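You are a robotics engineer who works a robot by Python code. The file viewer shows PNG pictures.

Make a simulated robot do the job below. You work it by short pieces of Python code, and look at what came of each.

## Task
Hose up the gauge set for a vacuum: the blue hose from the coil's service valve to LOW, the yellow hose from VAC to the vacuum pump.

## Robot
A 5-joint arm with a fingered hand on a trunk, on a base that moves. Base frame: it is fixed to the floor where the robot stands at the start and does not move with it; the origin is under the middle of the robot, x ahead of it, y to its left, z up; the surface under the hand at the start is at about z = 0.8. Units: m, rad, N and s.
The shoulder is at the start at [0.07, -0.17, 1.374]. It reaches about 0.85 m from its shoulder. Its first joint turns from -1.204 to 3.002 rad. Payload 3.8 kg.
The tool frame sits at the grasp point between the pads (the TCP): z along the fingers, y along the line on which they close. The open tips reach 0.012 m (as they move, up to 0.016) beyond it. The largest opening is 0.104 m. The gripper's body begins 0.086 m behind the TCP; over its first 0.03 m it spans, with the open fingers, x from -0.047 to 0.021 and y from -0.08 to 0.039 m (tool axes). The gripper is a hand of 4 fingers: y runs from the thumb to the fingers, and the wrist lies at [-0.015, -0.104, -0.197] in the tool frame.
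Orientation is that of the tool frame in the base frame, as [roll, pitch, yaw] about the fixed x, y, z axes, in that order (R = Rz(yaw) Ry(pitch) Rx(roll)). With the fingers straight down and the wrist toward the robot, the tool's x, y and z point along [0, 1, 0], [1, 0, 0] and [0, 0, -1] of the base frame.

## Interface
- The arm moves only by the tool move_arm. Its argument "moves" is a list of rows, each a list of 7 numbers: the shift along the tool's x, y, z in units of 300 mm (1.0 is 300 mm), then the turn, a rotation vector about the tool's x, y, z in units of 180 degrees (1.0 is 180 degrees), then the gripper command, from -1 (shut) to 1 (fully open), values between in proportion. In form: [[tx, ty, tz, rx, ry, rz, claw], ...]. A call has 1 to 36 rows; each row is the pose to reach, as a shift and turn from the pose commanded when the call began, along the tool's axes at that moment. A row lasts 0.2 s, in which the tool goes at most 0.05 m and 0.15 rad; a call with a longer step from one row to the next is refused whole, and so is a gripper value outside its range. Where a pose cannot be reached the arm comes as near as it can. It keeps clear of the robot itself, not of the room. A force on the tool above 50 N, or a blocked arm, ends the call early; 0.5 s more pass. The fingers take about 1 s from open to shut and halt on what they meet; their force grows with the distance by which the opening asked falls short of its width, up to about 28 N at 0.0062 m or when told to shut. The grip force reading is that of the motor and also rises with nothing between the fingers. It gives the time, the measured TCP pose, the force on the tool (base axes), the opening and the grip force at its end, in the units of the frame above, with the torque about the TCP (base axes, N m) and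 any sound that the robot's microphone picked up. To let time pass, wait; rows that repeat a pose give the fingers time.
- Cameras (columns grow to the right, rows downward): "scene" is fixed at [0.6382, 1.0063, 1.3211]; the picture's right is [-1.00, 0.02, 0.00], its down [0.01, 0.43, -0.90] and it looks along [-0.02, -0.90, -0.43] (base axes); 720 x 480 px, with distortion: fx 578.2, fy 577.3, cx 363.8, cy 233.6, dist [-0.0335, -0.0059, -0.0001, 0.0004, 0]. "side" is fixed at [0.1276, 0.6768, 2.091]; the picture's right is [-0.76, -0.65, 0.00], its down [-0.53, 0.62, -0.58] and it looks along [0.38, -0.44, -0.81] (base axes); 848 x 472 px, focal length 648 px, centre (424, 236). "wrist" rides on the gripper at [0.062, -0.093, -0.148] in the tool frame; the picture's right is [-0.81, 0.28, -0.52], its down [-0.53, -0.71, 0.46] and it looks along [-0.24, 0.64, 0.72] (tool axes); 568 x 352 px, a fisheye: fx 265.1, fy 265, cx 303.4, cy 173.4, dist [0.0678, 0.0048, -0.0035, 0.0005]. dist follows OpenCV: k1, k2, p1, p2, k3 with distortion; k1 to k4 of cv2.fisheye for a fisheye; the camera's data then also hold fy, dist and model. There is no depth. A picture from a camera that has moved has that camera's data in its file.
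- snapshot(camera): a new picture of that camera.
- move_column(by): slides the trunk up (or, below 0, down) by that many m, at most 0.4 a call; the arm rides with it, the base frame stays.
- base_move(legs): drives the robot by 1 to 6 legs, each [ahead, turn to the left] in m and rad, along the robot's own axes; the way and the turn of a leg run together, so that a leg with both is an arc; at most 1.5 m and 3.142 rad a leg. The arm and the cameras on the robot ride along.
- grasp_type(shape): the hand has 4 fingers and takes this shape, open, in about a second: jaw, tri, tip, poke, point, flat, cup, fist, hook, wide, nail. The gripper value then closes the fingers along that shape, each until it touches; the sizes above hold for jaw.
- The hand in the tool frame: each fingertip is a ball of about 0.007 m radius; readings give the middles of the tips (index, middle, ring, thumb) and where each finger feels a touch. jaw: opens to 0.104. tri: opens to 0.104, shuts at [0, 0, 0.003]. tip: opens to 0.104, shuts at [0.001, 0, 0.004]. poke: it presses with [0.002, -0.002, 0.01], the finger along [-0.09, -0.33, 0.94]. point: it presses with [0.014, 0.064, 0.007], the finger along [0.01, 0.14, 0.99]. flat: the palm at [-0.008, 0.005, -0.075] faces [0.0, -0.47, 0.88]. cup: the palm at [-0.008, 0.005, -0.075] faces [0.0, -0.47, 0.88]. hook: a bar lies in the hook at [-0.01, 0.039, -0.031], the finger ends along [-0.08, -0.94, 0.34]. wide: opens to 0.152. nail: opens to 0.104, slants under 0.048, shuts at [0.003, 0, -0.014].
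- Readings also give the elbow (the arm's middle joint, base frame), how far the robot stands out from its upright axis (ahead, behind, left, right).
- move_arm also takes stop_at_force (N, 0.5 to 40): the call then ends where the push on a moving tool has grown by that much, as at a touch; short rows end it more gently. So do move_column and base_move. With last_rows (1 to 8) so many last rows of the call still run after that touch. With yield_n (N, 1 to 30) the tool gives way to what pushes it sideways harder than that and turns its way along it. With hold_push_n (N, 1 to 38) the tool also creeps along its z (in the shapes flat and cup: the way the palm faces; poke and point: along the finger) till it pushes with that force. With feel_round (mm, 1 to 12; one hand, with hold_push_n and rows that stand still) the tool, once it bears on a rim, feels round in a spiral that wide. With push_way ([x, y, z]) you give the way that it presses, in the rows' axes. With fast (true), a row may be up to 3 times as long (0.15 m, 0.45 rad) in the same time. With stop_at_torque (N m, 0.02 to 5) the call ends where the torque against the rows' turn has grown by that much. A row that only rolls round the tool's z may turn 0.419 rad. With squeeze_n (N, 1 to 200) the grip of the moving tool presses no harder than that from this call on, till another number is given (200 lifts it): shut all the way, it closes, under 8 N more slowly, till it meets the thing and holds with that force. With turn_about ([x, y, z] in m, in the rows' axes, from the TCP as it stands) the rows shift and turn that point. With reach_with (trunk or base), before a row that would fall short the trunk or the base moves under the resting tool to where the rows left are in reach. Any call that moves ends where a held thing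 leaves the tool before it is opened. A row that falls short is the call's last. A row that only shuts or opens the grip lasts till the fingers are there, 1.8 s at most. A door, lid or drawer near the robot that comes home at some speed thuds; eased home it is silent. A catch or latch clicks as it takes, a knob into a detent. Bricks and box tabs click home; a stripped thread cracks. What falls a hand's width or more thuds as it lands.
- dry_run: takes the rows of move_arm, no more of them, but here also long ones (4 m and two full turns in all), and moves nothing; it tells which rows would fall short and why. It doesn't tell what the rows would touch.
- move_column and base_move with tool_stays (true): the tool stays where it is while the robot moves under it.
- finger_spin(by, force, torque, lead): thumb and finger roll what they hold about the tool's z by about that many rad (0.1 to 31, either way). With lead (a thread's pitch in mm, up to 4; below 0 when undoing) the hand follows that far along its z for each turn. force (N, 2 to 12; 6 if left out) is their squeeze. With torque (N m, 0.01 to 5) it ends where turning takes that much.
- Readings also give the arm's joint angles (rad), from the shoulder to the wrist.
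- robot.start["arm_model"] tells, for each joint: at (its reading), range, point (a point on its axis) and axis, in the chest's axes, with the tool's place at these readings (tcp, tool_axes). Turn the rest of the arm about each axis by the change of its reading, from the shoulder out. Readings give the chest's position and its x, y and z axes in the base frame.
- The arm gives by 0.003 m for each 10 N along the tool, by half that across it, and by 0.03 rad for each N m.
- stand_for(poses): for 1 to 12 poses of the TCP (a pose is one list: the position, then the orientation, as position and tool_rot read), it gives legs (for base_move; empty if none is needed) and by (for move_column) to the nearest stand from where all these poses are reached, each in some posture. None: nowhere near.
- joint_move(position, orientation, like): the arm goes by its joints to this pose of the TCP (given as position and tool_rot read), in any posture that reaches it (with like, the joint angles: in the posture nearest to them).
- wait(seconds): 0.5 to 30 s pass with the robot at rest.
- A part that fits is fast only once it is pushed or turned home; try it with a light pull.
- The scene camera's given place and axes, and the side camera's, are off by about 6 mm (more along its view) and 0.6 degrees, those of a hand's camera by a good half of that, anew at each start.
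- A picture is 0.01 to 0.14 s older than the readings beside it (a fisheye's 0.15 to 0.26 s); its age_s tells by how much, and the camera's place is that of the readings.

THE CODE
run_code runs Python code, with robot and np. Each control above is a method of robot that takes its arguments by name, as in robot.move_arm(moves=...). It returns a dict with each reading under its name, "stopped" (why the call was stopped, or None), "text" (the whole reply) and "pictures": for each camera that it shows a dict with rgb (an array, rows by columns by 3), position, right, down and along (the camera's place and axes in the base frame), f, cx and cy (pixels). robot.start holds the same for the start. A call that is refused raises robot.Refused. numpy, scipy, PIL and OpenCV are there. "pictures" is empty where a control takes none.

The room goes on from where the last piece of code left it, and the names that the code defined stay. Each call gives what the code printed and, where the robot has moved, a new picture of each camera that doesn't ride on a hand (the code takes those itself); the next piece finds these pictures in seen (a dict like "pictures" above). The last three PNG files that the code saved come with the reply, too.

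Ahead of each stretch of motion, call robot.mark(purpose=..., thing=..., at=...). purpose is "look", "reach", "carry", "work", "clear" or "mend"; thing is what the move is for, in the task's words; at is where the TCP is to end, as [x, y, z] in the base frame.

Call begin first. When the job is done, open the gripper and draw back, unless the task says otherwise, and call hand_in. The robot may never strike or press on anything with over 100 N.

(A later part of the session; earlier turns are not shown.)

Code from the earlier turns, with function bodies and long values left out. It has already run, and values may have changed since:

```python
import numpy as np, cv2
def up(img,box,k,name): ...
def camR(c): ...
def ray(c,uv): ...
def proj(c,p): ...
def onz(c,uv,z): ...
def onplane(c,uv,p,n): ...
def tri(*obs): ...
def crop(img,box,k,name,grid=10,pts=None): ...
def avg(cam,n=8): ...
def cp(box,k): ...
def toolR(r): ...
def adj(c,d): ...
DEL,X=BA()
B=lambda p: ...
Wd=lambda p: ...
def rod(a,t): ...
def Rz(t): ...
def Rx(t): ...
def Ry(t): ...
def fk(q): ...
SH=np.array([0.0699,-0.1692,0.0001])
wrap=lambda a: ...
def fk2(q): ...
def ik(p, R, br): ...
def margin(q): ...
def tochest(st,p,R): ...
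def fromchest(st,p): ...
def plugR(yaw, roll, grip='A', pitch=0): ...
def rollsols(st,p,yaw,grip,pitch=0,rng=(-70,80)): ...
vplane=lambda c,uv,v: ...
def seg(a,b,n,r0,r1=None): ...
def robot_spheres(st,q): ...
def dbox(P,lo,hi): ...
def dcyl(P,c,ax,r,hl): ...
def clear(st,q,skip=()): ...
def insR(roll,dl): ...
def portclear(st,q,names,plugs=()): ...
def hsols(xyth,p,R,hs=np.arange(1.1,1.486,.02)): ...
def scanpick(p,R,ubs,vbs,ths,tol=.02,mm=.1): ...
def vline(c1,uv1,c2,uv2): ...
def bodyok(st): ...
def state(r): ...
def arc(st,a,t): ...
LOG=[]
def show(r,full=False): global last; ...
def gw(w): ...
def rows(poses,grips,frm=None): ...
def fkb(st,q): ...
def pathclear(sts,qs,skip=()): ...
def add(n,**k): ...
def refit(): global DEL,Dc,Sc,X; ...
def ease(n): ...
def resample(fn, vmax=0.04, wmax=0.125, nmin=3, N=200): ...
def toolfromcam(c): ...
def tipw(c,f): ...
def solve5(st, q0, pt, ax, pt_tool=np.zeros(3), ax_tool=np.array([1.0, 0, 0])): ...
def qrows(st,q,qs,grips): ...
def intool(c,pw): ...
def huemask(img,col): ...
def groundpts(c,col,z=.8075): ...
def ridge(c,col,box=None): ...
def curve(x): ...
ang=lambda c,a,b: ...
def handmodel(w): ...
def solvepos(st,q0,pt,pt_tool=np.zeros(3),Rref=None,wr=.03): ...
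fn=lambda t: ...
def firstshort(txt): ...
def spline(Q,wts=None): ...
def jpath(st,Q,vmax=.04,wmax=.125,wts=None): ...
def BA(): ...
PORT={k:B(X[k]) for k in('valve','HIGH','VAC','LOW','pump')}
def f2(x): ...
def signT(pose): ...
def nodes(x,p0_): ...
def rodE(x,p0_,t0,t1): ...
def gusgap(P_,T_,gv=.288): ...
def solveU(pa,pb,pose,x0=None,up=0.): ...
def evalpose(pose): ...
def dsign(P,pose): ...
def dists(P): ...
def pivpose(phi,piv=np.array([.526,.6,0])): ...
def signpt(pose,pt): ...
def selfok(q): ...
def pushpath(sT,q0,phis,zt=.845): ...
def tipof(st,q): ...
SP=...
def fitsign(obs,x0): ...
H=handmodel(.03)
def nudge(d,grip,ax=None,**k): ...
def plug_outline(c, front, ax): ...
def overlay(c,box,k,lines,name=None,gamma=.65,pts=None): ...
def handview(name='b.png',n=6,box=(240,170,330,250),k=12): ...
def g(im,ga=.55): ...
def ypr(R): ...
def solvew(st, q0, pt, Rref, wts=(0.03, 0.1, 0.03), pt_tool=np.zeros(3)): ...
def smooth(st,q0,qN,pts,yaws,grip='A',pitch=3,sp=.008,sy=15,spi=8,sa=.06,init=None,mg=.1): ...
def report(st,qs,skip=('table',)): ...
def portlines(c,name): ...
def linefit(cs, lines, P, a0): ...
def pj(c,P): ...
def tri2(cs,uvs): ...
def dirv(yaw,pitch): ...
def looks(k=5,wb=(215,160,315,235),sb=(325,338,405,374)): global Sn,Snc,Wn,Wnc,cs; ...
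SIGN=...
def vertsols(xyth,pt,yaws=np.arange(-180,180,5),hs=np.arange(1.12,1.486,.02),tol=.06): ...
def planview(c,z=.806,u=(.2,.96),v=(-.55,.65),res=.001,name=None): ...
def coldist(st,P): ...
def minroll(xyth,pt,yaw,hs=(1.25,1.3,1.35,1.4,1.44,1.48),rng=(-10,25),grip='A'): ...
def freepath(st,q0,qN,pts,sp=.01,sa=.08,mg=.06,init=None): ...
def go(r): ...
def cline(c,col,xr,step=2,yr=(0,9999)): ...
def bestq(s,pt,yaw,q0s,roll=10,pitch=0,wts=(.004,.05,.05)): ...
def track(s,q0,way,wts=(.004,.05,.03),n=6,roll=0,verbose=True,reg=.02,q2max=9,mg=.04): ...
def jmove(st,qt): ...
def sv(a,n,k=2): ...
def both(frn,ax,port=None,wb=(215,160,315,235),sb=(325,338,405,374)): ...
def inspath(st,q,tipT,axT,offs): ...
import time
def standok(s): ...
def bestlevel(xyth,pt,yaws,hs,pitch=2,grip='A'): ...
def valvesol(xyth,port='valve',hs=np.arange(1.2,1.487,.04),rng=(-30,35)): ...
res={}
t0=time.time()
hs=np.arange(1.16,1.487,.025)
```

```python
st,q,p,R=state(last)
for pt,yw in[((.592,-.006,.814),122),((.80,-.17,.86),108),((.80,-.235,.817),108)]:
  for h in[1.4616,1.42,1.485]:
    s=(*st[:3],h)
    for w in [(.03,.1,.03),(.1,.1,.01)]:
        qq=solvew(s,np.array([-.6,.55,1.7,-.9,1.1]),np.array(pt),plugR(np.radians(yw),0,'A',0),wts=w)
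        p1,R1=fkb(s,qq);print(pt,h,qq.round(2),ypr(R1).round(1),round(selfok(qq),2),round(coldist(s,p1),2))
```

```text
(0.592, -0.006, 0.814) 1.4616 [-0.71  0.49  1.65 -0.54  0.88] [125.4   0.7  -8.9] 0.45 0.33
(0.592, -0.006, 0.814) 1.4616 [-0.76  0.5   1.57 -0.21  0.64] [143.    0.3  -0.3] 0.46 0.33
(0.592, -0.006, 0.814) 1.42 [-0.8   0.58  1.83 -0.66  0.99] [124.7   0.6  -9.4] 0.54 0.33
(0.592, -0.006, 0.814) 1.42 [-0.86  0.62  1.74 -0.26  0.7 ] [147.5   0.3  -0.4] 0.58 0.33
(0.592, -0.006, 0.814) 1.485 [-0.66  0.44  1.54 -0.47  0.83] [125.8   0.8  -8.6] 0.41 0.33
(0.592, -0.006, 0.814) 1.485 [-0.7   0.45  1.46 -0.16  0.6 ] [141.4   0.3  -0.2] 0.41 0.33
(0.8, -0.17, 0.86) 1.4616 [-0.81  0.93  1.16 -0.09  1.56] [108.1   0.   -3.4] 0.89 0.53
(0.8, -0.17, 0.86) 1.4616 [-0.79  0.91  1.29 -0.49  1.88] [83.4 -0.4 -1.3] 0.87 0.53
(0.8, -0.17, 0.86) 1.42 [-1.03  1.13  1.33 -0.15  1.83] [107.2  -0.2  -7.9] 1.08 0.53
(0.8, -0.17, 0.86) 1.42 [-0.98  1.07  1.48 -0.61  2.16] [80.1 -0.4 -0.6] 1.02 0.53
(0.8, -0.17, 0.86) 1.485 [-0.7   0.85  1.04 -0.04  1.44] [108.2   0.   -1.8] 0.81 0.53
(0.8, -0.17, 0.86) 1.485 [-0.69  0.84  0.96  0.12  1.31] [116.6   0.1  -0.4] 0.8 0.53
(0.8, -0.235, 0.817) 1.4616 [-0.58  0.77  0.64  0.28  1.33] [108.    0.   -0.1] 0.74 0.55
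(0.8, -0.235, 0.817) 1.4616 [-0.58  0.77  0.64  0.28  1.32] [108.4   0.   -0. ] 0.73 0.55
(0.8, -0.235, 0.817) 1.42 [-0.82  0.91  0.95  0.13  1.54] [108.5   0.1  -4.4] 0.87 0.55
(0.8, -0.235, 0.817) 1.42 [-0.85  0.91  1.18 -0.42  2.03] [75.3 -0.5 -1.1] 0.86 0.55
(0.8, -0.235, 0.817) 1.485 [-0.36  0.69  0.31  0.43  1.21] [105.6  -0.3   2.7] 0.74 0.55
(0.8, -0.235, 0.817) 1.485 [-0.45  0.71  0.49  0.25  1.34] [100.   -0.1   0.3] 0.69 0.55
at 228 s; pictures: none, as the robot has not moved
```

```python
st,q,p,R=state(last)
hov=np.array([.597,-.012,.855])
qH=solvew(st,np.array([-.75,.5,1.65,-.5,.8]),hov,plugR(np.radians(128),0,'A',0),wts=(.03,.1,.03))
Q=freepath(st,q,qH,np.array([(.615,.24,.95),(.605,.15,.94),(.598,.07,.92),(.596,.015,.888)]))
report(st,Q)
qs=jpath(st,Q,vmax=.04,wmax=.135);print(len(qs))
robot.mark(purpose='reach',thing='yellow hose (to lay it aside)',at=[float(x) for x in Wd([.597,-.012,.814])])
go(robot.grasp_type(shape='tri'))
gr=[gw(w) for w in np.linspace(.1,.03,len(qs))]
r=robot.move_arm(moves=qrows(st,q,qs,gr))
st,q,p,R=go(r);print(ypr(R),q-qH)
_=avg('wrist',2);Wn=avg('wrist',4);Sn=avg('scene',4);Dn=avg('side',4)
Snc=adj(Sn,DEL['S']);Dnc=adj(Dn,DEL['D']);Wnc=adj(Wn,DEL['W'])
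sv(g(Wn['rgb'],.7),'a.png');planview(Wnc,z=.808,u=(.5,.75),v=(-.15,.15),res=.0003,name='b.png');
```

```text
[ 0.26  0.11  1.48 -1.85  2.64] [0.628 0.32  0.943] [  0.   3. -29.] self 0.25 {'gauge': 0.061}
[-0.05  0.22  1.83 -1.72  2.27] [0.62  0.242 0.942] [ 24.  10. -29.] self 0.36 {'gauge': 0.06}
[-0.35  0.36  2.03 -1.54  1.92] [0.607 0.152 0.936] [ 53.  12. -20.] self 0.41 {'coil': 0.071}
[-0.59  0.5   2.06 -1.29  1.58] [0.598 0.073 0.915] [ 82.   6. -14.] self 0.46 {'coil': 0.064}
[-0.75  0.58  1.96 -0.95  1.25] [0.596 0.018 0.884] [108.   1. -11.] self 0.54 {'coil': 0.072, 'parts': 0.075}
[-0.83  0.61  1.81 -0.55  0.93] [ 0.597 -0.012  0.855] [131.   0.  -8.] self 0.57 {'parts': 0.033}
20
t 228.8 stopped None | base [ 0.1993 -0.0069] hd 62.9 h 1.4616 q [ 0.269  0.11   1.485 -1.85   2.637]
  tcp [0.6289 0.3216 0.9448] x [ 0.9989 -0.0004  0.047 ] y [ 0.0226 -0.872  -0.489 ] F [-0.2012 -0.8829 -0.1   ] M [-0.0111 -0.0088 -0.02  ] w 0.0977 gf 0.0
   fingertips: [[0.0093, 0.058, 0.0026], [-0.0088, 0.0594, 0.004], [-0.0256, -0.0076, -0.0523], [-0.0004, -0.0591, 0.0015]]
   stops so far: 1
t 233.4 stopped None | base [ 0.199  -0.0074] hd 62.9 h 1.4621 q [-0.831  0.618  1.817 -0.565  0.942]
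  tcp [ 0.5984 -0.0118  0.8577] x [-0.6471  0.7624  0.005 ] y [ 0.7548  0.6415 -0.1372] F [0.8741 0.6049 0.6   ] M [0.0122 0.0187 0.01  ] w 0.027 gf 0.0
   fingertips: [[0.0077, 0.0204, 0.0041], [-0.0095, 0.0198, 0.0031], [-0.0249, -0.0063, -0.0564], [0.0001, -0.0171, 0.0017]]
   joints allow a turn about the tool's z of: [0.0, 0.0]
   stops so far: 1
[130.3223   0.2865  -7.8834] [-0.0057  0.0076  0.0109 -0.0113  0.0071]
at 233 s; pictures: scene, side, a.png, b.png
```

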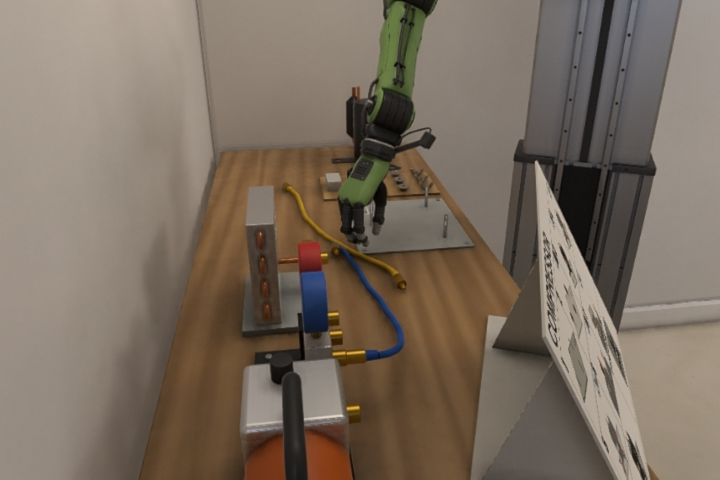

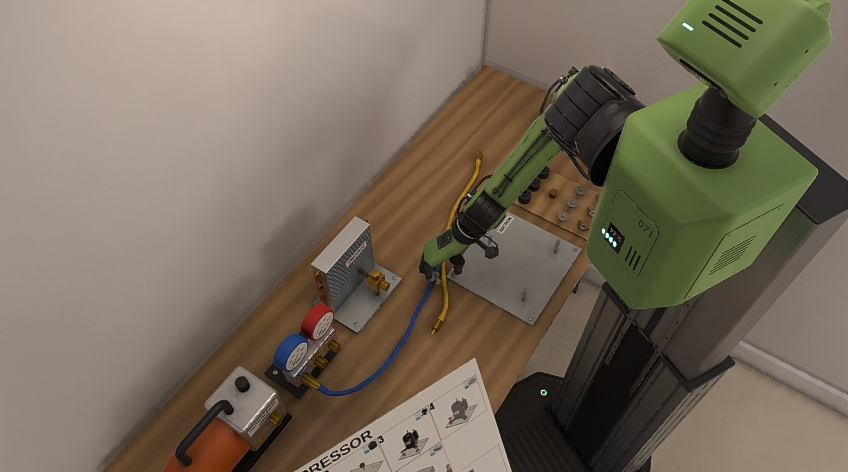

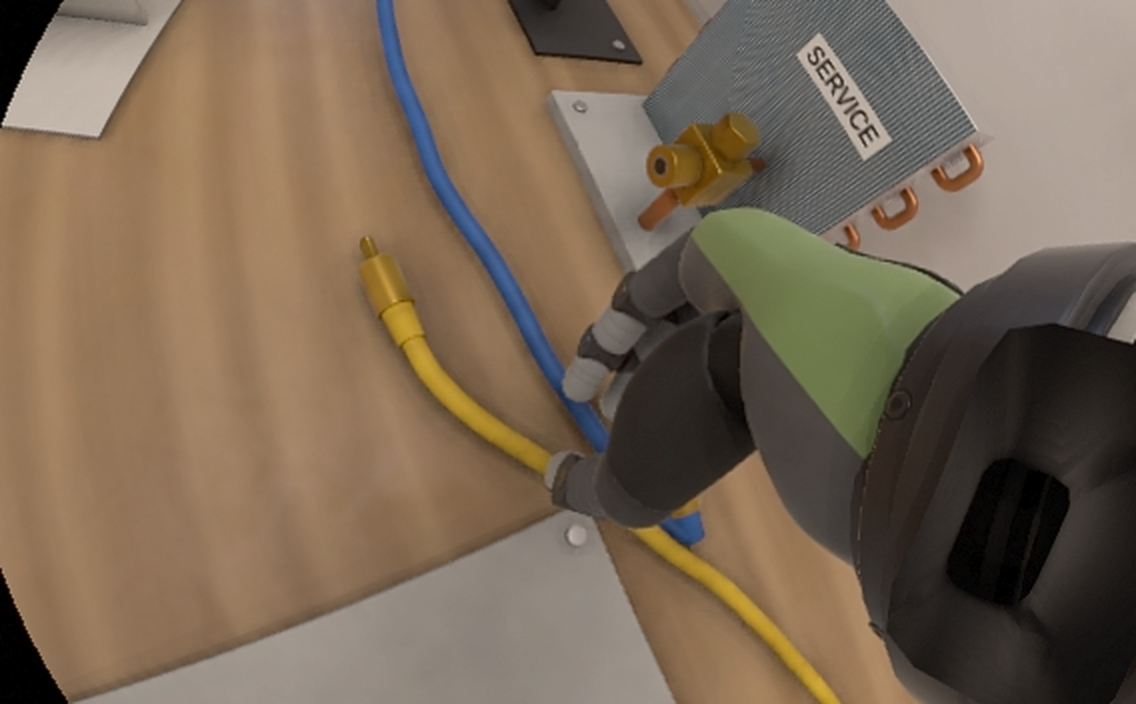

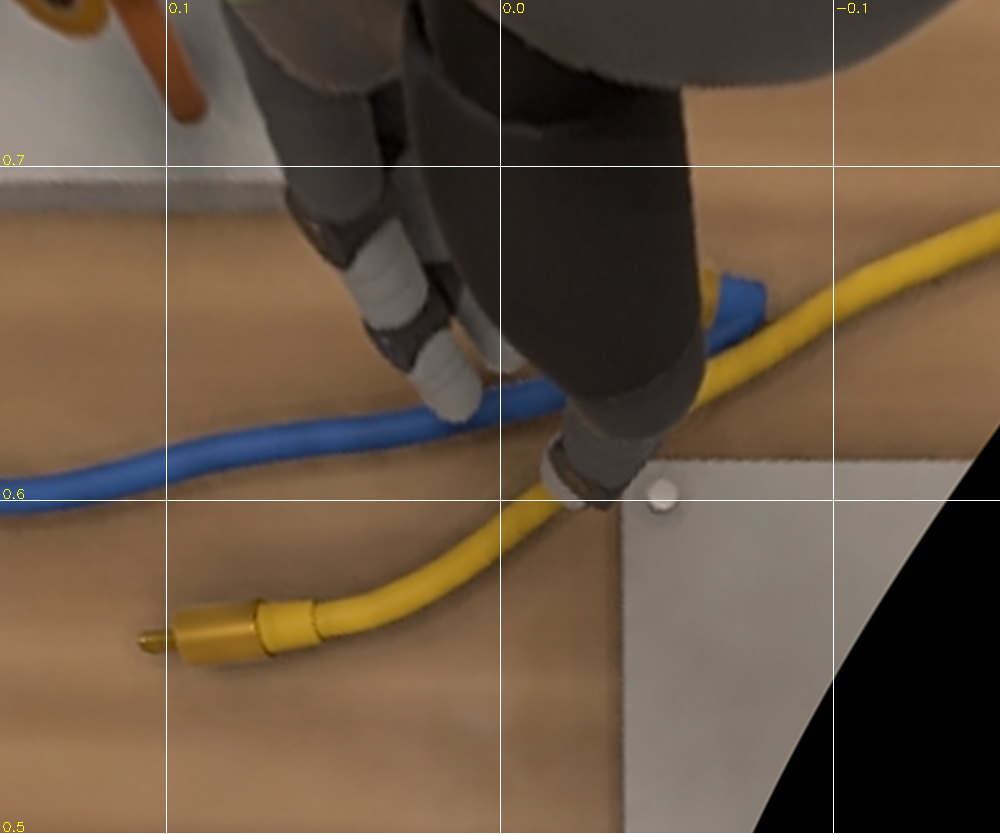

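```python
st,q,p,R=state(last);pm,Rm=fkb(st,q);pc_,Rc_=toolfromcam(Wn);off=pm-B(pc_);print(off)
tgp=np.array([.5925,-.002,0])+[off[0],off[1],0]
Rr=plugR(np.radians(131),0,'A',0)
qs=[];qq=q
for z in(.842,.826,.818):
    qq=solvew(st,qq,tgp+[0,0,z],Rr,wts=(.04,.1,.03));qs.append(qq)
qs2=[]
for z in(.814,.810):
    qq=solvew(st,qq,tgp+[0,0,z],Rr,wts=(.04,.1,.03));qs2.append(qq)
report(st,qs+qs2)
go(robot.move_arm(moves=qrows(st,q,qs,gw(.026))))
r=robot.move_arm(moves=qrows(st,qs[-1],qs2,gw(.026)),stop_at_force=3)
st,q,p,R=show(r);print(ypr(R))
c=avg('wrist',2);c=avg('wrist',3);crop(g(c['rgb'],.6),(220,130,380,280),7,'a.png');
```

```text
[-0.0013 -0.0009  0.001 ]
[-0.79  0.56  1.75 -0.46  0.81] [ 0.591 -0.003  0.842] [135.   1.  -5.] self 0.51 {'parts': 0.039}
[-0.76  0.52  1.67 -0.41  0.76] [ 0.591 -0.003  0.826] [135.   1.  -5.] self 0.48 {'parts': 0.038}
[-0.74  0.5   1.64 -0.39  0.74] [ 0.591 -0.003  0.818] [135.   1.  -5.] self 0.46 {'parts': 0.035}
[-0.73  0.49  1.62 -0.37  0.74] [ 0.591 -0.003  0.814] [135.   1.  -5.] self 0.45 {'parts': 0.035}
[-0.72  0.48  1.6  -0.36  0.73] [ 0.591 -0.003  0.81 ] [135.   1.  -4.] self 0.44 {'parts': 0.034}
t 235.0 stopped None | base [ 0.1989 -0.0074] hd 62.9 h 1.4621 q [-0.744  0.501  1.632 -0.38   0.745]
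  tcp [ 0.5936 -0.0049  0.8176] x [-0.7122  0.7018  0.011 ] y [ 0.6988  0.7104 -0.0835] F [-0.9596  0.4113  0.6   ] M [-0.0111 -0.0088  0.04  ] w 0.0256 gf 0.1
   fingertips: [[0.0077, 0.0204, 0.0041], [-0.0097, 0.0204, 0.0043], [-0.0254, -0.007, -0.0546], [0.0002, -0.0213, 0.003]]
   joints allow a turn about the tool's z of: [0.0, 0.0]
   stops so far: 1
t 236.1 stopped stopped in row 2: the force on the tool changed by as much as was asked; the commanded pose now lies on the row's line, as far along as the tool got | base [ 0.1991 -0.0078] hd 62.9 h 1.4620 q [-0.735  0.496  1.616 -0.372  0.74 ]
  tcp [ 0.5944 -0.005   0.8126] x [-0.7115  0.7026  0.011 ] y [ 0.6997  0.71   -0.0795] F [ 0.9684 -1.2175  3.1   ] M [ 0.0153 -0.042  -0.07  ] w 0.0249 gf 0.1
   fingertips: [[0.0093, 0.0201, 0.0036], [-0.0092, 0.0192, 0.0034], [-0.0254, -0.007, -0.0546], [0.0002, -0.0213, 0.003]]
   touch: [[0.005, 0.0221, 0.0116], -, -, -]
   joints allow a turn about the tool's z of: [0.0, 0.0]
   stops so far: 1
   stopped in row 2: the force on the tool changed by as much as was asked; the commanded pose now lies on the row's line, as far along as the tool got
[135.3644   0.6303  -4.56  ]
at 236 s; pictures: scene, side, a.png
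```

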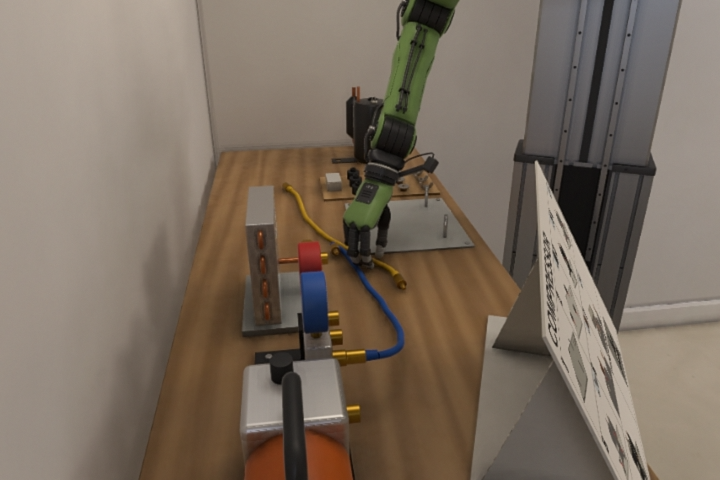

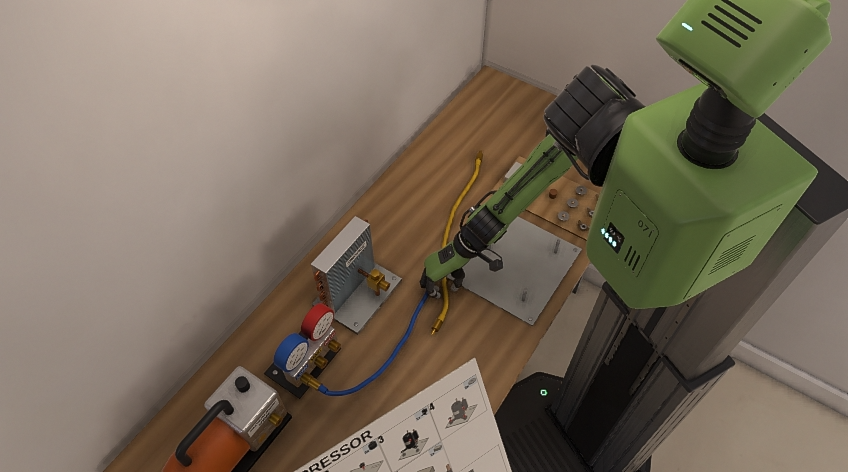

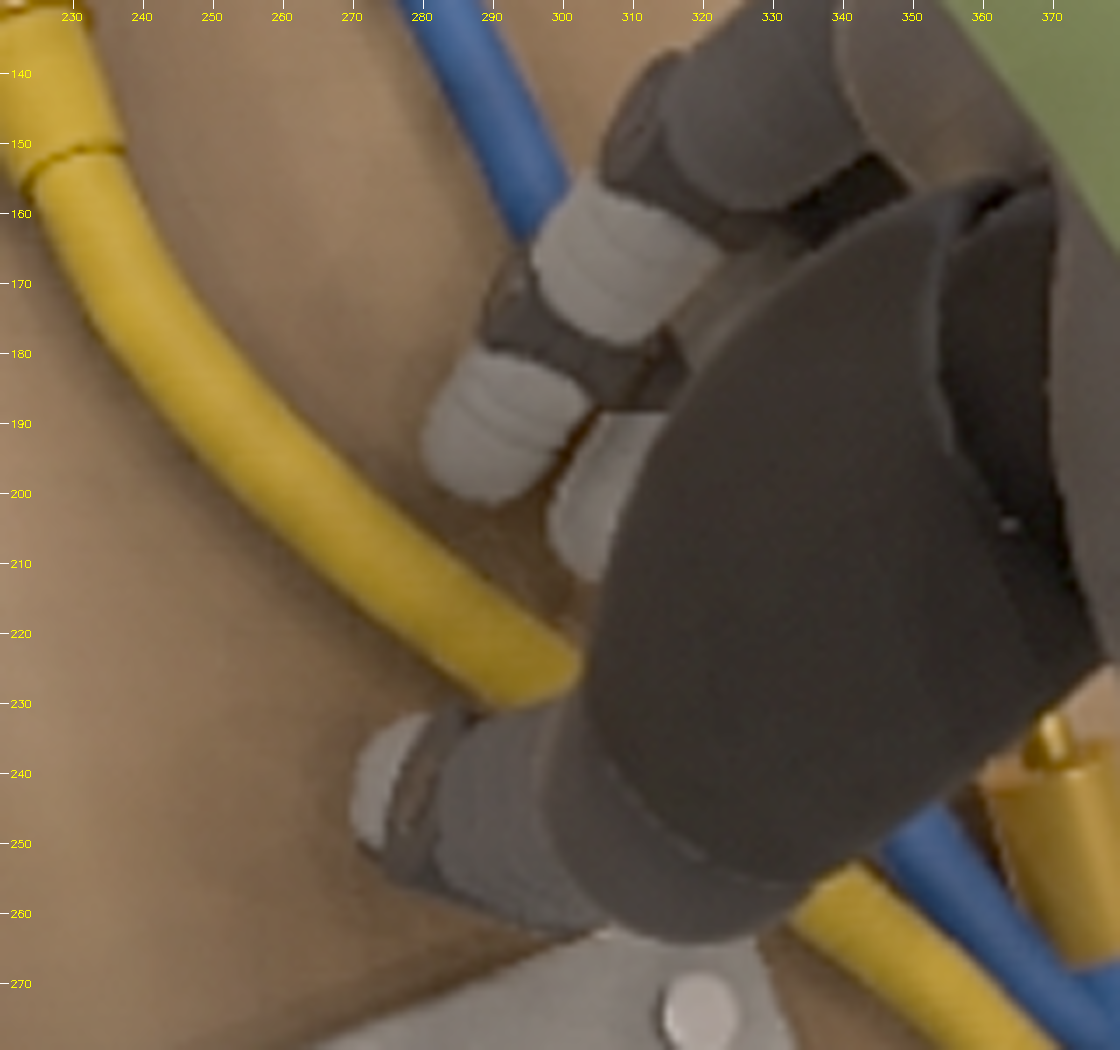

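```python
t0=time.time()
hs=np.arange(1.36,1.487,.02)
pumpok={}
for th in np.radians(np.arange(30,101,10)):
    for u in np.arange(.0,.31,.03):
        for v in np.arange(-.1,.4,.03):
            if not standok((u,v,th,1.4)): continue
            b=valvesol((u,v,th),'pump',hs=[1.38,1.42,1.46],rng=(5,35))
            if b and b[3][2]>.5 and pathclear([(u,v,th,b[1])],[b[3]],skip=('table','pump')).get('sign',1)>.015: pumpok[(round(u,2),round(v,2),th)]=b
print(len(pumpok),time.time()-t0)
for pt in [(.76,-.08),(.80,-.08),(.80,-.12),(.76,-.13)]:
  for yw in (95,105,115):
    o=[]
    for s,b in pumpok.items():
        g_=bestlevel(s,np.array([*pt,.812]),[yw],hs)
        if g_ and g_[0]<.025 and g_[4][0]>-1.0: o.append((s[0],s[1],round(np.degrees(s[2])),round(g_[2],2),round(np.degrees(b[0]))))
    print(pt,yw,len(o),[tuple(float(y) for y in x) for x in o[::max(1,len(o)//5)]])
```

```text
113 8.650781154632568
(0.76, -0.08) 95 16 [(0.09, 0.11, 60.0, 1.36, 22.0), (0.12, 0.11, 60.0, 1.4, 22.0), (0.15, 0.08, 60.0, 1.44, 26.0), (0.15, 0.2, 60.0, 1.44, 16.0), (0.06, 0.17, 70.0, 1.36, 7.0), (0.12, 0.11, 70.0, 1.46, 11.0)]
(0.76, -0.08) 105 25 [(0.09, 0.11, 60.0, 1.36, 22.0), (0.15, 0.05, 60.0, 1.4, 28.0), (0.15, 0.29, 60.0, 1.36, 9.0), (0.18, 0.14, 60.0, 1.48, 22.0), (0.09, 0.14, 70.0, 1.4, 9.0)]
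(0.76, -0.08) 115 30 [(0.12, 0.08, 60.0, 1.38, 25.0), (0.15, 0.2, 60.0, 1.4, 16.0), (0.18, 0.14, 60.0, 1.44, 22.0), (0.21, 0.14, 60.0, 1.48, 25.0), (0.12, 0.11, 70.0, 1.42, 11.0)]
(0.8, -0.08) 95 31 [(0.15, 0.08, 60.0, 1.36, 26.0), (0.18, 0.05, 60.0, 1.38, 30.0), (0.18, 0.26, 60.0, 1.4, 13.0), (0.21, 0.2, 60.0, 1.46, 20.0), (0.12, 0.14, 70.0, 1.4, 9.0), (0.15, 0.17, 70.0, 1.42, 8.0)]
(0.8, -0.08) 105 28 [(0.15, 0.05, 60.0, 1.36, 28.0), (0.18, 0.05, 60.0, 1.4, 30.0), (0.21, 0.05, 60.0, 1.46, 33.0), (0.21, 0.2, 60.0, 1.44, 20.0), (0.12, 0.11, 70.0, 1.4, 11.0), (0.18, 0.02, 70.0, 1.48, 20.0)]
(0.8, -0.08) 115 31 [(0.15, 0.05, 60.0, 1.36, 28.0), (0.18, 0.17, 60.0, 1.4, 20.0), (0.21, 0.2, 60.0, 1.42, 20.0), (0.24, 0.17, 60.0, 1.46, 26.0), (0.15, 0.14, 70.0, 1.4, 11.0), (0.21, 0.08, 70.0, 1.48, 15.0)]
(0.8, -0.12) 95 25 [(0.15, 0.02, 60.0, 1.36, 31.0), (0.18, 0.02, 60.0, 1.4, 32.0), (0.18, 0.17, 60.0, 1.42, 20.0), (0.21, 0.17, 60.0, 1.46, 23.0), (0.12, 0.17, 70.0, 1.36, 6.0)]
(0.8, -0.12) 105 27 [(0.15, 0.02, 60.0, 1.36, 31.0), (0.18, 0.02, 60.0, 1.4, 32.0), (0.18, 0.17, 60.0, 1.4, 20.0), (0.21, 0.17, 60.0, 1.44, 23.0), (0.15, 0.05, 70.0, 1.44, 17.0), (0.18, 0.08, 70.0, 1.46, 14.0)]
(0.8, -0.12) 115 21 [(0.15, 0.02, 60.0, 1.36, 31.0), (0.18, 0.05, 60.0, 1.4, 30.0), (0.21, 0.05, 60.0, 1.44, 33.0), (0.24, 0.11, 60.0, 1.46, 31.0), (0.12, 0.11, 70.0, 1.36, 11.0), (0.21, 0.05, 70.0, 1.48, 18.0)]
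(0.76, -0.13) 95 18 [(0.09, 0.11, 60.0, 1.36, 22.0), (0.12, 0.11, 60.0, 1.4, 22.0), (0.15, 0.08, 60.0, 1.46, 26.0), (0.18, 0.14, 60.0, 1.48, 22.0), (0.18, 0.23, 60.0, 1.42, 15.0), (0.12, 0.14, 70.0, 1.42, 9.0)]
(0.76, -0.13) 105 20 [(0.09, 0.11, 60.0, 1.36, 22.0), (0.15, 0.05, 60.0, 1.44, 28.0), (0.18, 0.02, 60.0, 1.48, 32.0), (0.18, 0.14, 60.0, 1.46, 22.0), (0.21, 0.23, 60.0, 1.42, 17.0)]
(0.76, -0.13) 115 20 [(0.12, 0.08, 60.0, 1.38, 25.0), (0.15, 0.08, 60.0, 1.42, 26.0), (0.18, 0.08, 60.0, 1.44, 28.0), (0.21, 0.05, 60.0, 1.48, 33.0), (0.21, 0.2, 60.0, 1.42, 20.0)]
at 236 s; pictures: none, as the robot has not moved
```

```python
st,q,p,R=state(last);pm,Rm=fkb(st,q)
dz=Rm.T@np.array([0,0,-.001])/.3
r=robot.move_arm(moves=[[float(dz[0]),float(dz[1]),float(dz[2]),0,0,0,-1]]*2,squeeze_n=15)
st,q,p,R=go(r)
qs=track(st,q,[(.595,-.005,.85,132,0),(.62,-.02,.893,127,0),(.70,-.07,.90,120,0),(.77,-.112,.895,114,0),(.796,-.129,.878,112,0)],wts=(.01,.05,.03),n=3,reg=.01)
robot.mark(purpose='carry',thing='yellow hose, aside to the back of the bench',at=[float(x) for x in Wd([.817,-.187,.818])])
assert r['gripper_force']>8
r=robot.move_arm(moves=qrows(st,q,qs,-1))
st,q,p,R=go(r);print(ypr(R),q-qs[-1])
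_=avg('wrist',2);Wn=avg('wrist',3);Dn=avg('side',3)
sv(g(Wn['rgb'],.7),'a.png');crop(g(Dn['rgb'],.7),(300,90,560,410),4,'b.png');
```

```text
t 237.0 stopped None | base [ 0.1986 -0.0073] hd 62.9 h 1.4621 q [-0.731  0.496  1.613 -0.368  0.738]
  tcp [ 0.5943 -0.0014  0.813 ] x [-0.7115  0.7025  0.012 ] y [ 0.6998  0.7101 -0.0775] F [ 1.7658 -0.4025  5.6   ] M [ 0.0607  0.0031 -0.06  ] w 0.0036 gf 0.1
   fingertips: [[0.0084, 0.0099, 0.0045], [-0.0085, 0.01, 0.0039], [-0.0254, -0.007, -0.0546], [-0.0001, -0.0129, 0.0037]]
   touch: [[0.0064, 0.0119, 0.0137], -, -, -]
   joints allow a turn about the tool's z of: [0.0, 0.0]
   stops so far: 1
[-0.78  0.55  1.73 -0.48  0.83] [ 0.595 -0.004  0.838] [134.   0.  -6.] self 0.51 {'parts': 0.038}
[-0.83  0.64  1.83 -0.57  0.96] [ 0.603 -0.01   0.864] [131.   0.  -7.] self 0.60 {'coil': 0.079, 'parts': 0.035}
[-0.91  0.79  1.92 -0.64  1.17] [ 0.62  -0.02   0.893] [127.   0.  -9.] self 0.75 {'parts': 0.044}
[-0.97  0.97  1.81 -0.53  1.43] [ 0.673 -0.053  0.898] [122.  -0.  -9.] self 0.93 {'coil': 0.067, 'parts': 0.075}
[-1.    1.07  1.66 -0.41  1.6 ] [ 0.723 -0.084  0.898] [118.  -0.  -9.] self 1.02 {'coil': 0.073}
[-0.97  1.08  1.49 -0.28  1.66] [ 0.77  -0.112  0.895] [114.  -0.  -7.] self 1.04 {}
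[-0.89  1.02  1.38 -0.22  1.6 ] [ 0.787 -0.123  0.884] [113.  -0.  -5.] self 0.98 {}
Traceback (most recent call last):
  File "code181", line 7, in <module>
    assert r['gripper_force']>8
           ^^^^^^^^^^^^^^^^^^^^
AssertionError
at 237 s; pictures: scene, side
```

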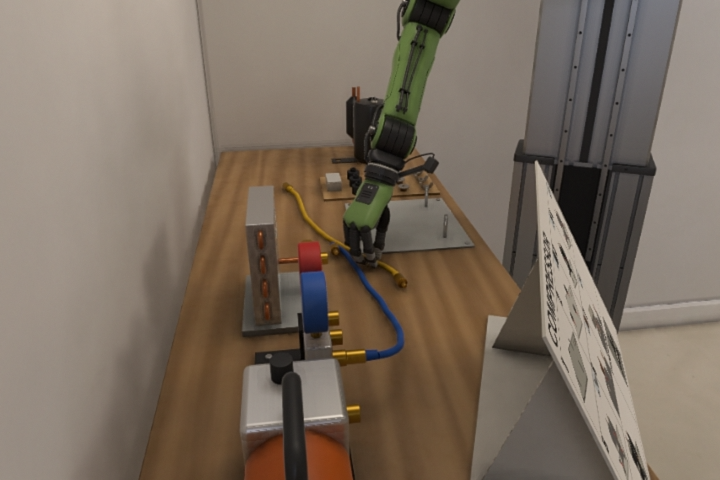

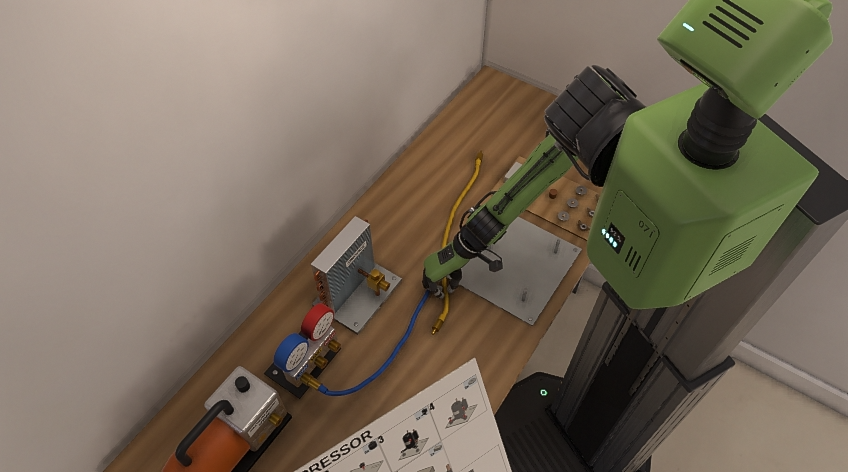

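```python
r=robot.move_arm(moves=[[0,0,0,0,0,0,-1]])
st,q,p,R=go(r)
assert r['gripper_force']>8
r=robot.move_arm(moves=qrows(st,q,qs,-1))
st,q,p,R=go(r);print(ypr(R),q-qs[-1])
_=avg('wrist',2);Wn=avg('wrist',3);Dn=avg('side',3)
sv(g(Wn['rgb'],.7),'a.png');crop(g(Dn['rgb'],.7),(300,90,560,410),4,'b.png');
```

```text
t 238.4 stopped None | base [ 0.1989 -0.0074] hd 62.9 h 1.4618 q [-0.735  0.497  1.623 -0.374  0.742]
  tcp [ 0.5946 -0.0011  0.8162] x [-0.7129  0.7011  0.012 ] y [ 0.6986  0.7116 -0.0745] F [1.464  2.2487 8.2   ] M [0.0179 0.0684 0.02  ] w 0.0 gf 15.0
   mean force: [2.59, 1.19, 8.44]
   fingertips: [[0.0074, 0.0062, 0.0043], [-0.0063, 0.0051, 0.0039], [-0.0246, -0.0059, -0.064], [0.0006, -0.0121, 0.0049]]
   joints allow a turn about the tool's z of: [0.0, 0.0]
   stops so far: 1
t 241.8 stopped None | base [ 0.2005 -0.0081] hd 62.9 h 1.4607 q [-0.853  0.99   1.312 -0.19   1.566]
  tcp [ 0.7971 -0.1304  0.8755] x [-0.3753  0.9269 -0.005 ] y [ 0.925   0.3742 -0.0655] F [-0.8401 -0.3069 -0.9   ] M [ 0.0088 -0.0111  0.01  ] w 0.0 gf 14.6
   fingertips: [[0.0088, 0.0052, 0.0049], [-0.01, 0.0027, 0.0042], [-0.0249, -0.0035, -0.0649], [0.0008, -0.0129, 0.0046]]
   joints allow a turn about the tool's z of: [0.175, 0.0]
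   stops so far: 1
[112.045   -0.2865  -3.7581] [-0.0003 -0.0045 -0.004   0.001  -0.0069]
at 243 s; pictures: scene, side, a.png, b.png
```

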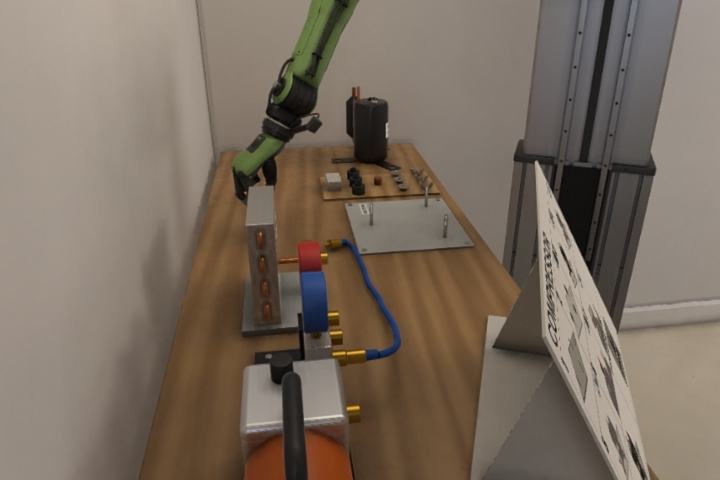

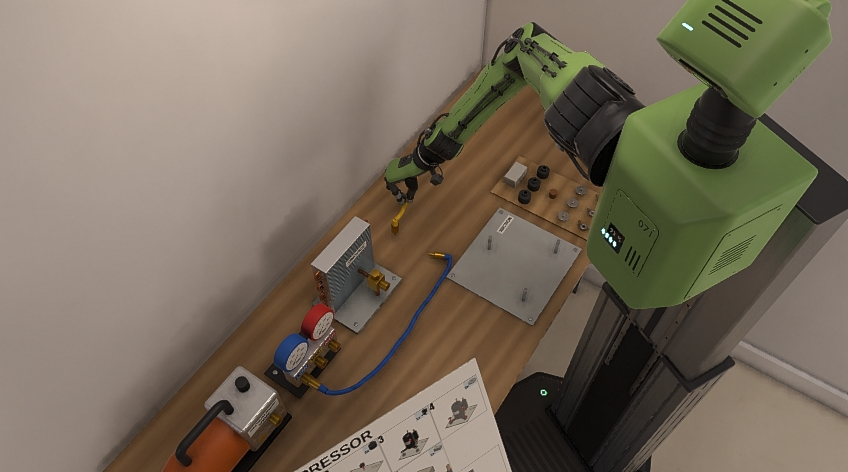

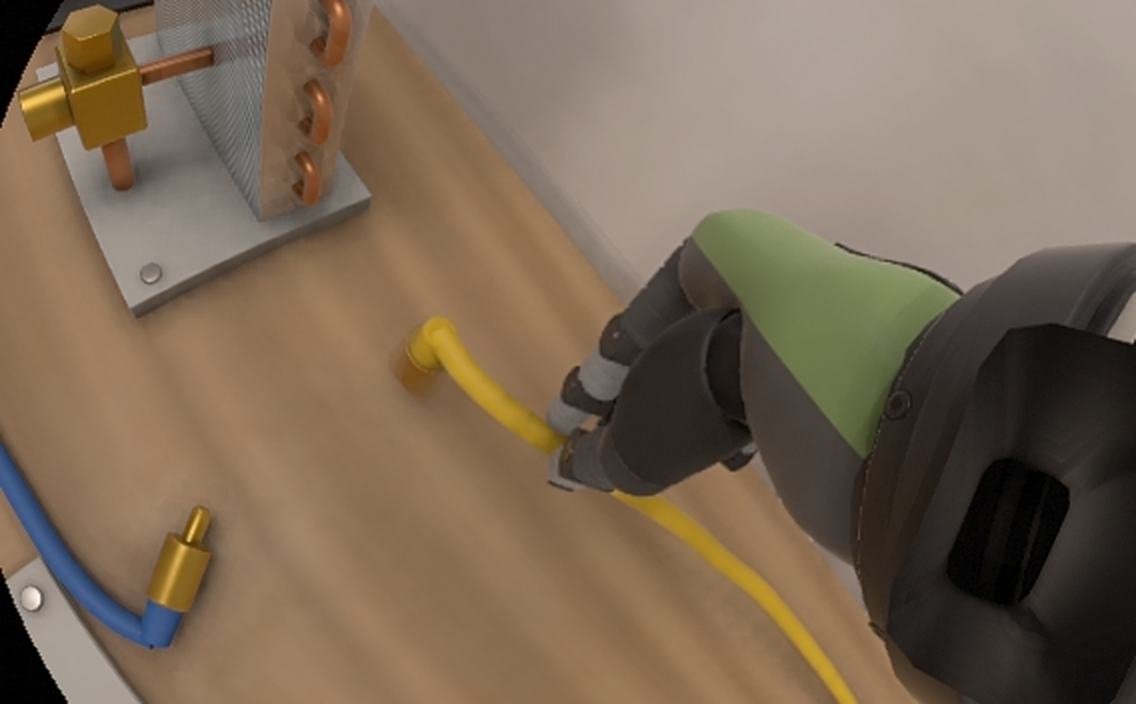

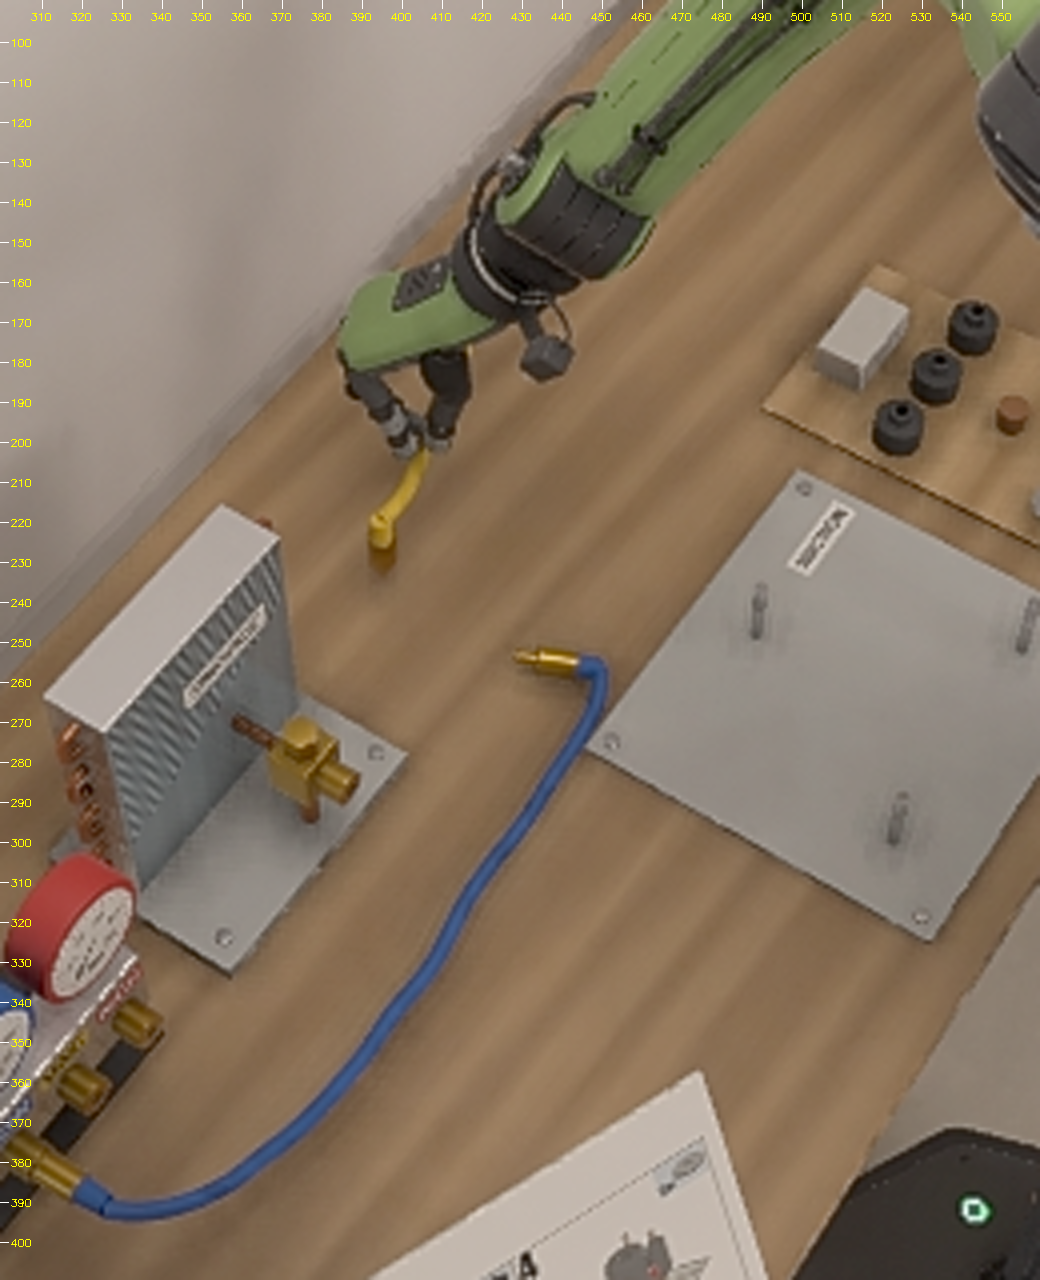

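```python
Dnc=adj(Dn,DEL['D']);Wnc=adj(Wn,DEL['W'])
crop(g(Wn['rgb'],.6),(180,140,300,240),9,'a.png');crop(g(Dn['rgb'],.6),(380,195,420,245),20,'b.png')
print(tri2([Wnc,Dnc],[(219.5,164),(394.6,220.5)]))
print(tri2([Wnc,Dnc],[(237,190),(400.5,213.5)]))
st,q,p,R=state(last)
print([B(onz(Wnc,uv,.87)).round(4) for uv in[(219.5,164),(226,175),(237,191),(255,207),(272,218)]])
planview(Wnc,z=.809,u=(.58,.75),v=(-.17,.03),res=.0002,name='c.png');
```

```text
(array([ 0.78  , -0.0683,  0.8699]), array([-0.26,  0.18, -0.75, -0.74]))
(array([ 0.7771, -0.0908,  0.8726]), array([-0.06,  0.04, -0.19, -0.18]))
[array([ 0.7802, -0.0683,  0.87  ]), array([ 0.779 , -0.0775,  0.87  ]), array([ 0.778 , -0.0911,  0.87  ]), array([ 0.7812, -0.1075,  0.87  ]), array([ 0.7862, -0.1211,  0.87  ])]
at 243 s; pictures: a.png, b.png, c.png
```

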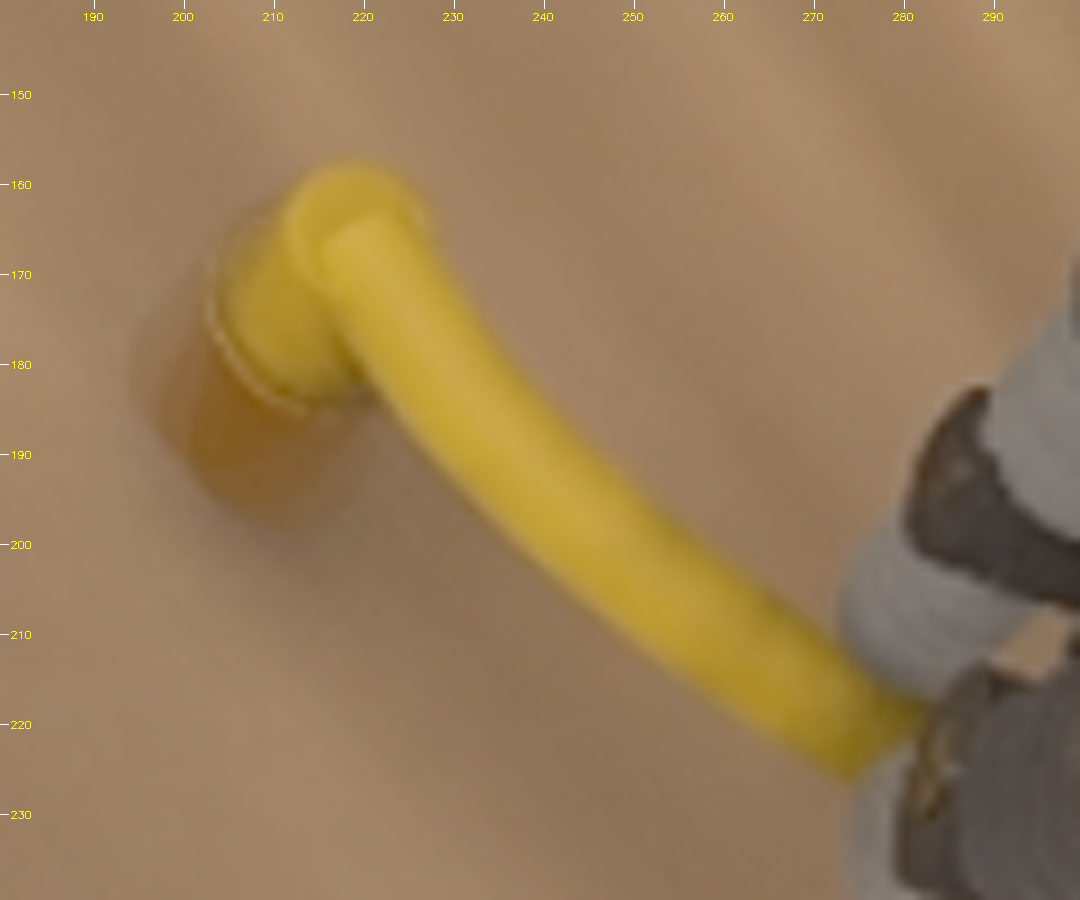

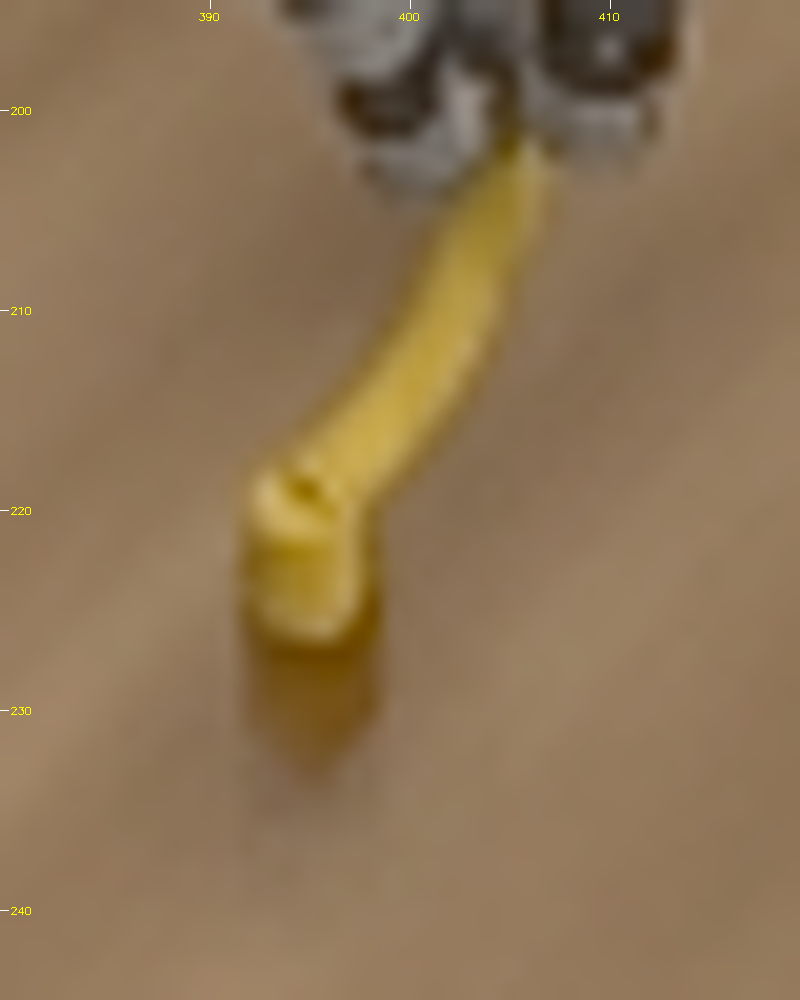

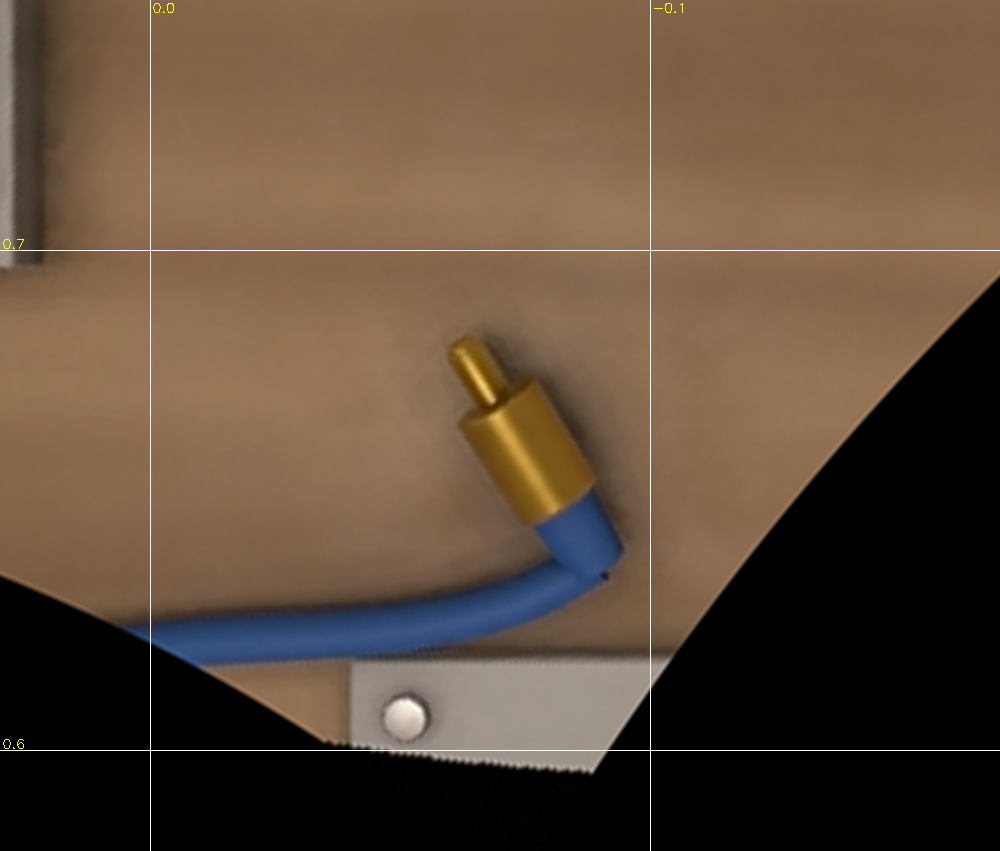

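```python
st,q,p,R=state(last);pm,Rm=fkb(st,q)
d=-dirv(92,0);z0=pm[2]-.0145
way=[(pm[0],pm[1],z0+.006),(pm[0],pm[1],z0)]+[(pm[0]+d[0]*s_,pm[1]+d[1]*s_,z0+dz_) for s_,dz_ in((.010,-.004),(.025,-.009),(.036,-.0135),(.045,-.018),(.054,-.0225),(.062,-.028),(.067,-.036),(.069,-.043))]
qs=track(st,q,[(*w,113,0) for w in way],wts=(.01,.05,.03),n=1,reg=.01)
r=robot.move_arm(moves=qrows(st,q,qs,-1),stop_at_force=6)
st,q,p,R=go(r);print(ypr(R),q-qs[-1])
_=avg('wrist',2);Wn=avg('wrist',3);Dn=avg('side',3);Wnc=adj(Wn,DEL['W'])
sv(g(Wn['rgb'],.7),'a.png');planview(Wnc,z=.809,u=(.7,.92),v=(-.35,0),res=.0003,name='b.png');
```

```text
[-0.79  0.93  1.24 -0.14  1.47] [ 0.797 -0.133  0.861] [113.   0.  -2.] self 0.89 {}
[-0.77  0.9   1.14 -0.05  1.45] [ 0.797 -0.158  0.852] [113.  -0.  -3.] self 0.86 {}
[-0.74  0.87  1.04  0.04  1.41] [ 0.798 -0.178  0.843] [113.  -0.  -2.] self 0.83 {}
[-0.7   0.83  0.92  0.12  1.36] [ 0.799 -0.195  0.833] [113.  -0.  -1.] self 0.79 {}
[-0.61  0.78  0.78  0.21  1.28] [ 0.799 -0.202  0.818] [113.  -0.  -0.] self 0.75 {}
t 249.2 stopped None | base [ 0.1998 -0.0075] hd 62.9 h 1.4628 q [-0.616  0.784  0.787  0.202  1.288]
  tcp [ 0.7989 -0.2009  0.819 ] x [-0.3883  0.9215 -0.002 ] y [ 0.9215  0.3883 -0.0026] F [ 1.4878 -1.0753  3.3   ] M [ 0.0397 -0.0045 -0.07  ] w 0.0 gf 15.1
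   fingertips: [[0.0114, 0.0004, 0.0042], [-0.0103, -0.0009, 0.0024], [-0.0248, -0.0051, -0.063], [0.0009, -0.0015, 0.0025]]
   joints allow a turn about the tool's z of: [0.0, 0.0]
   stops so far: 1
[112.8471  -0.1146  -0.1485] [-0.0037  0.002   0.0058 -0.007   0.005 ]
at 250 s; pictures: scene, side, a.png, b.png
```

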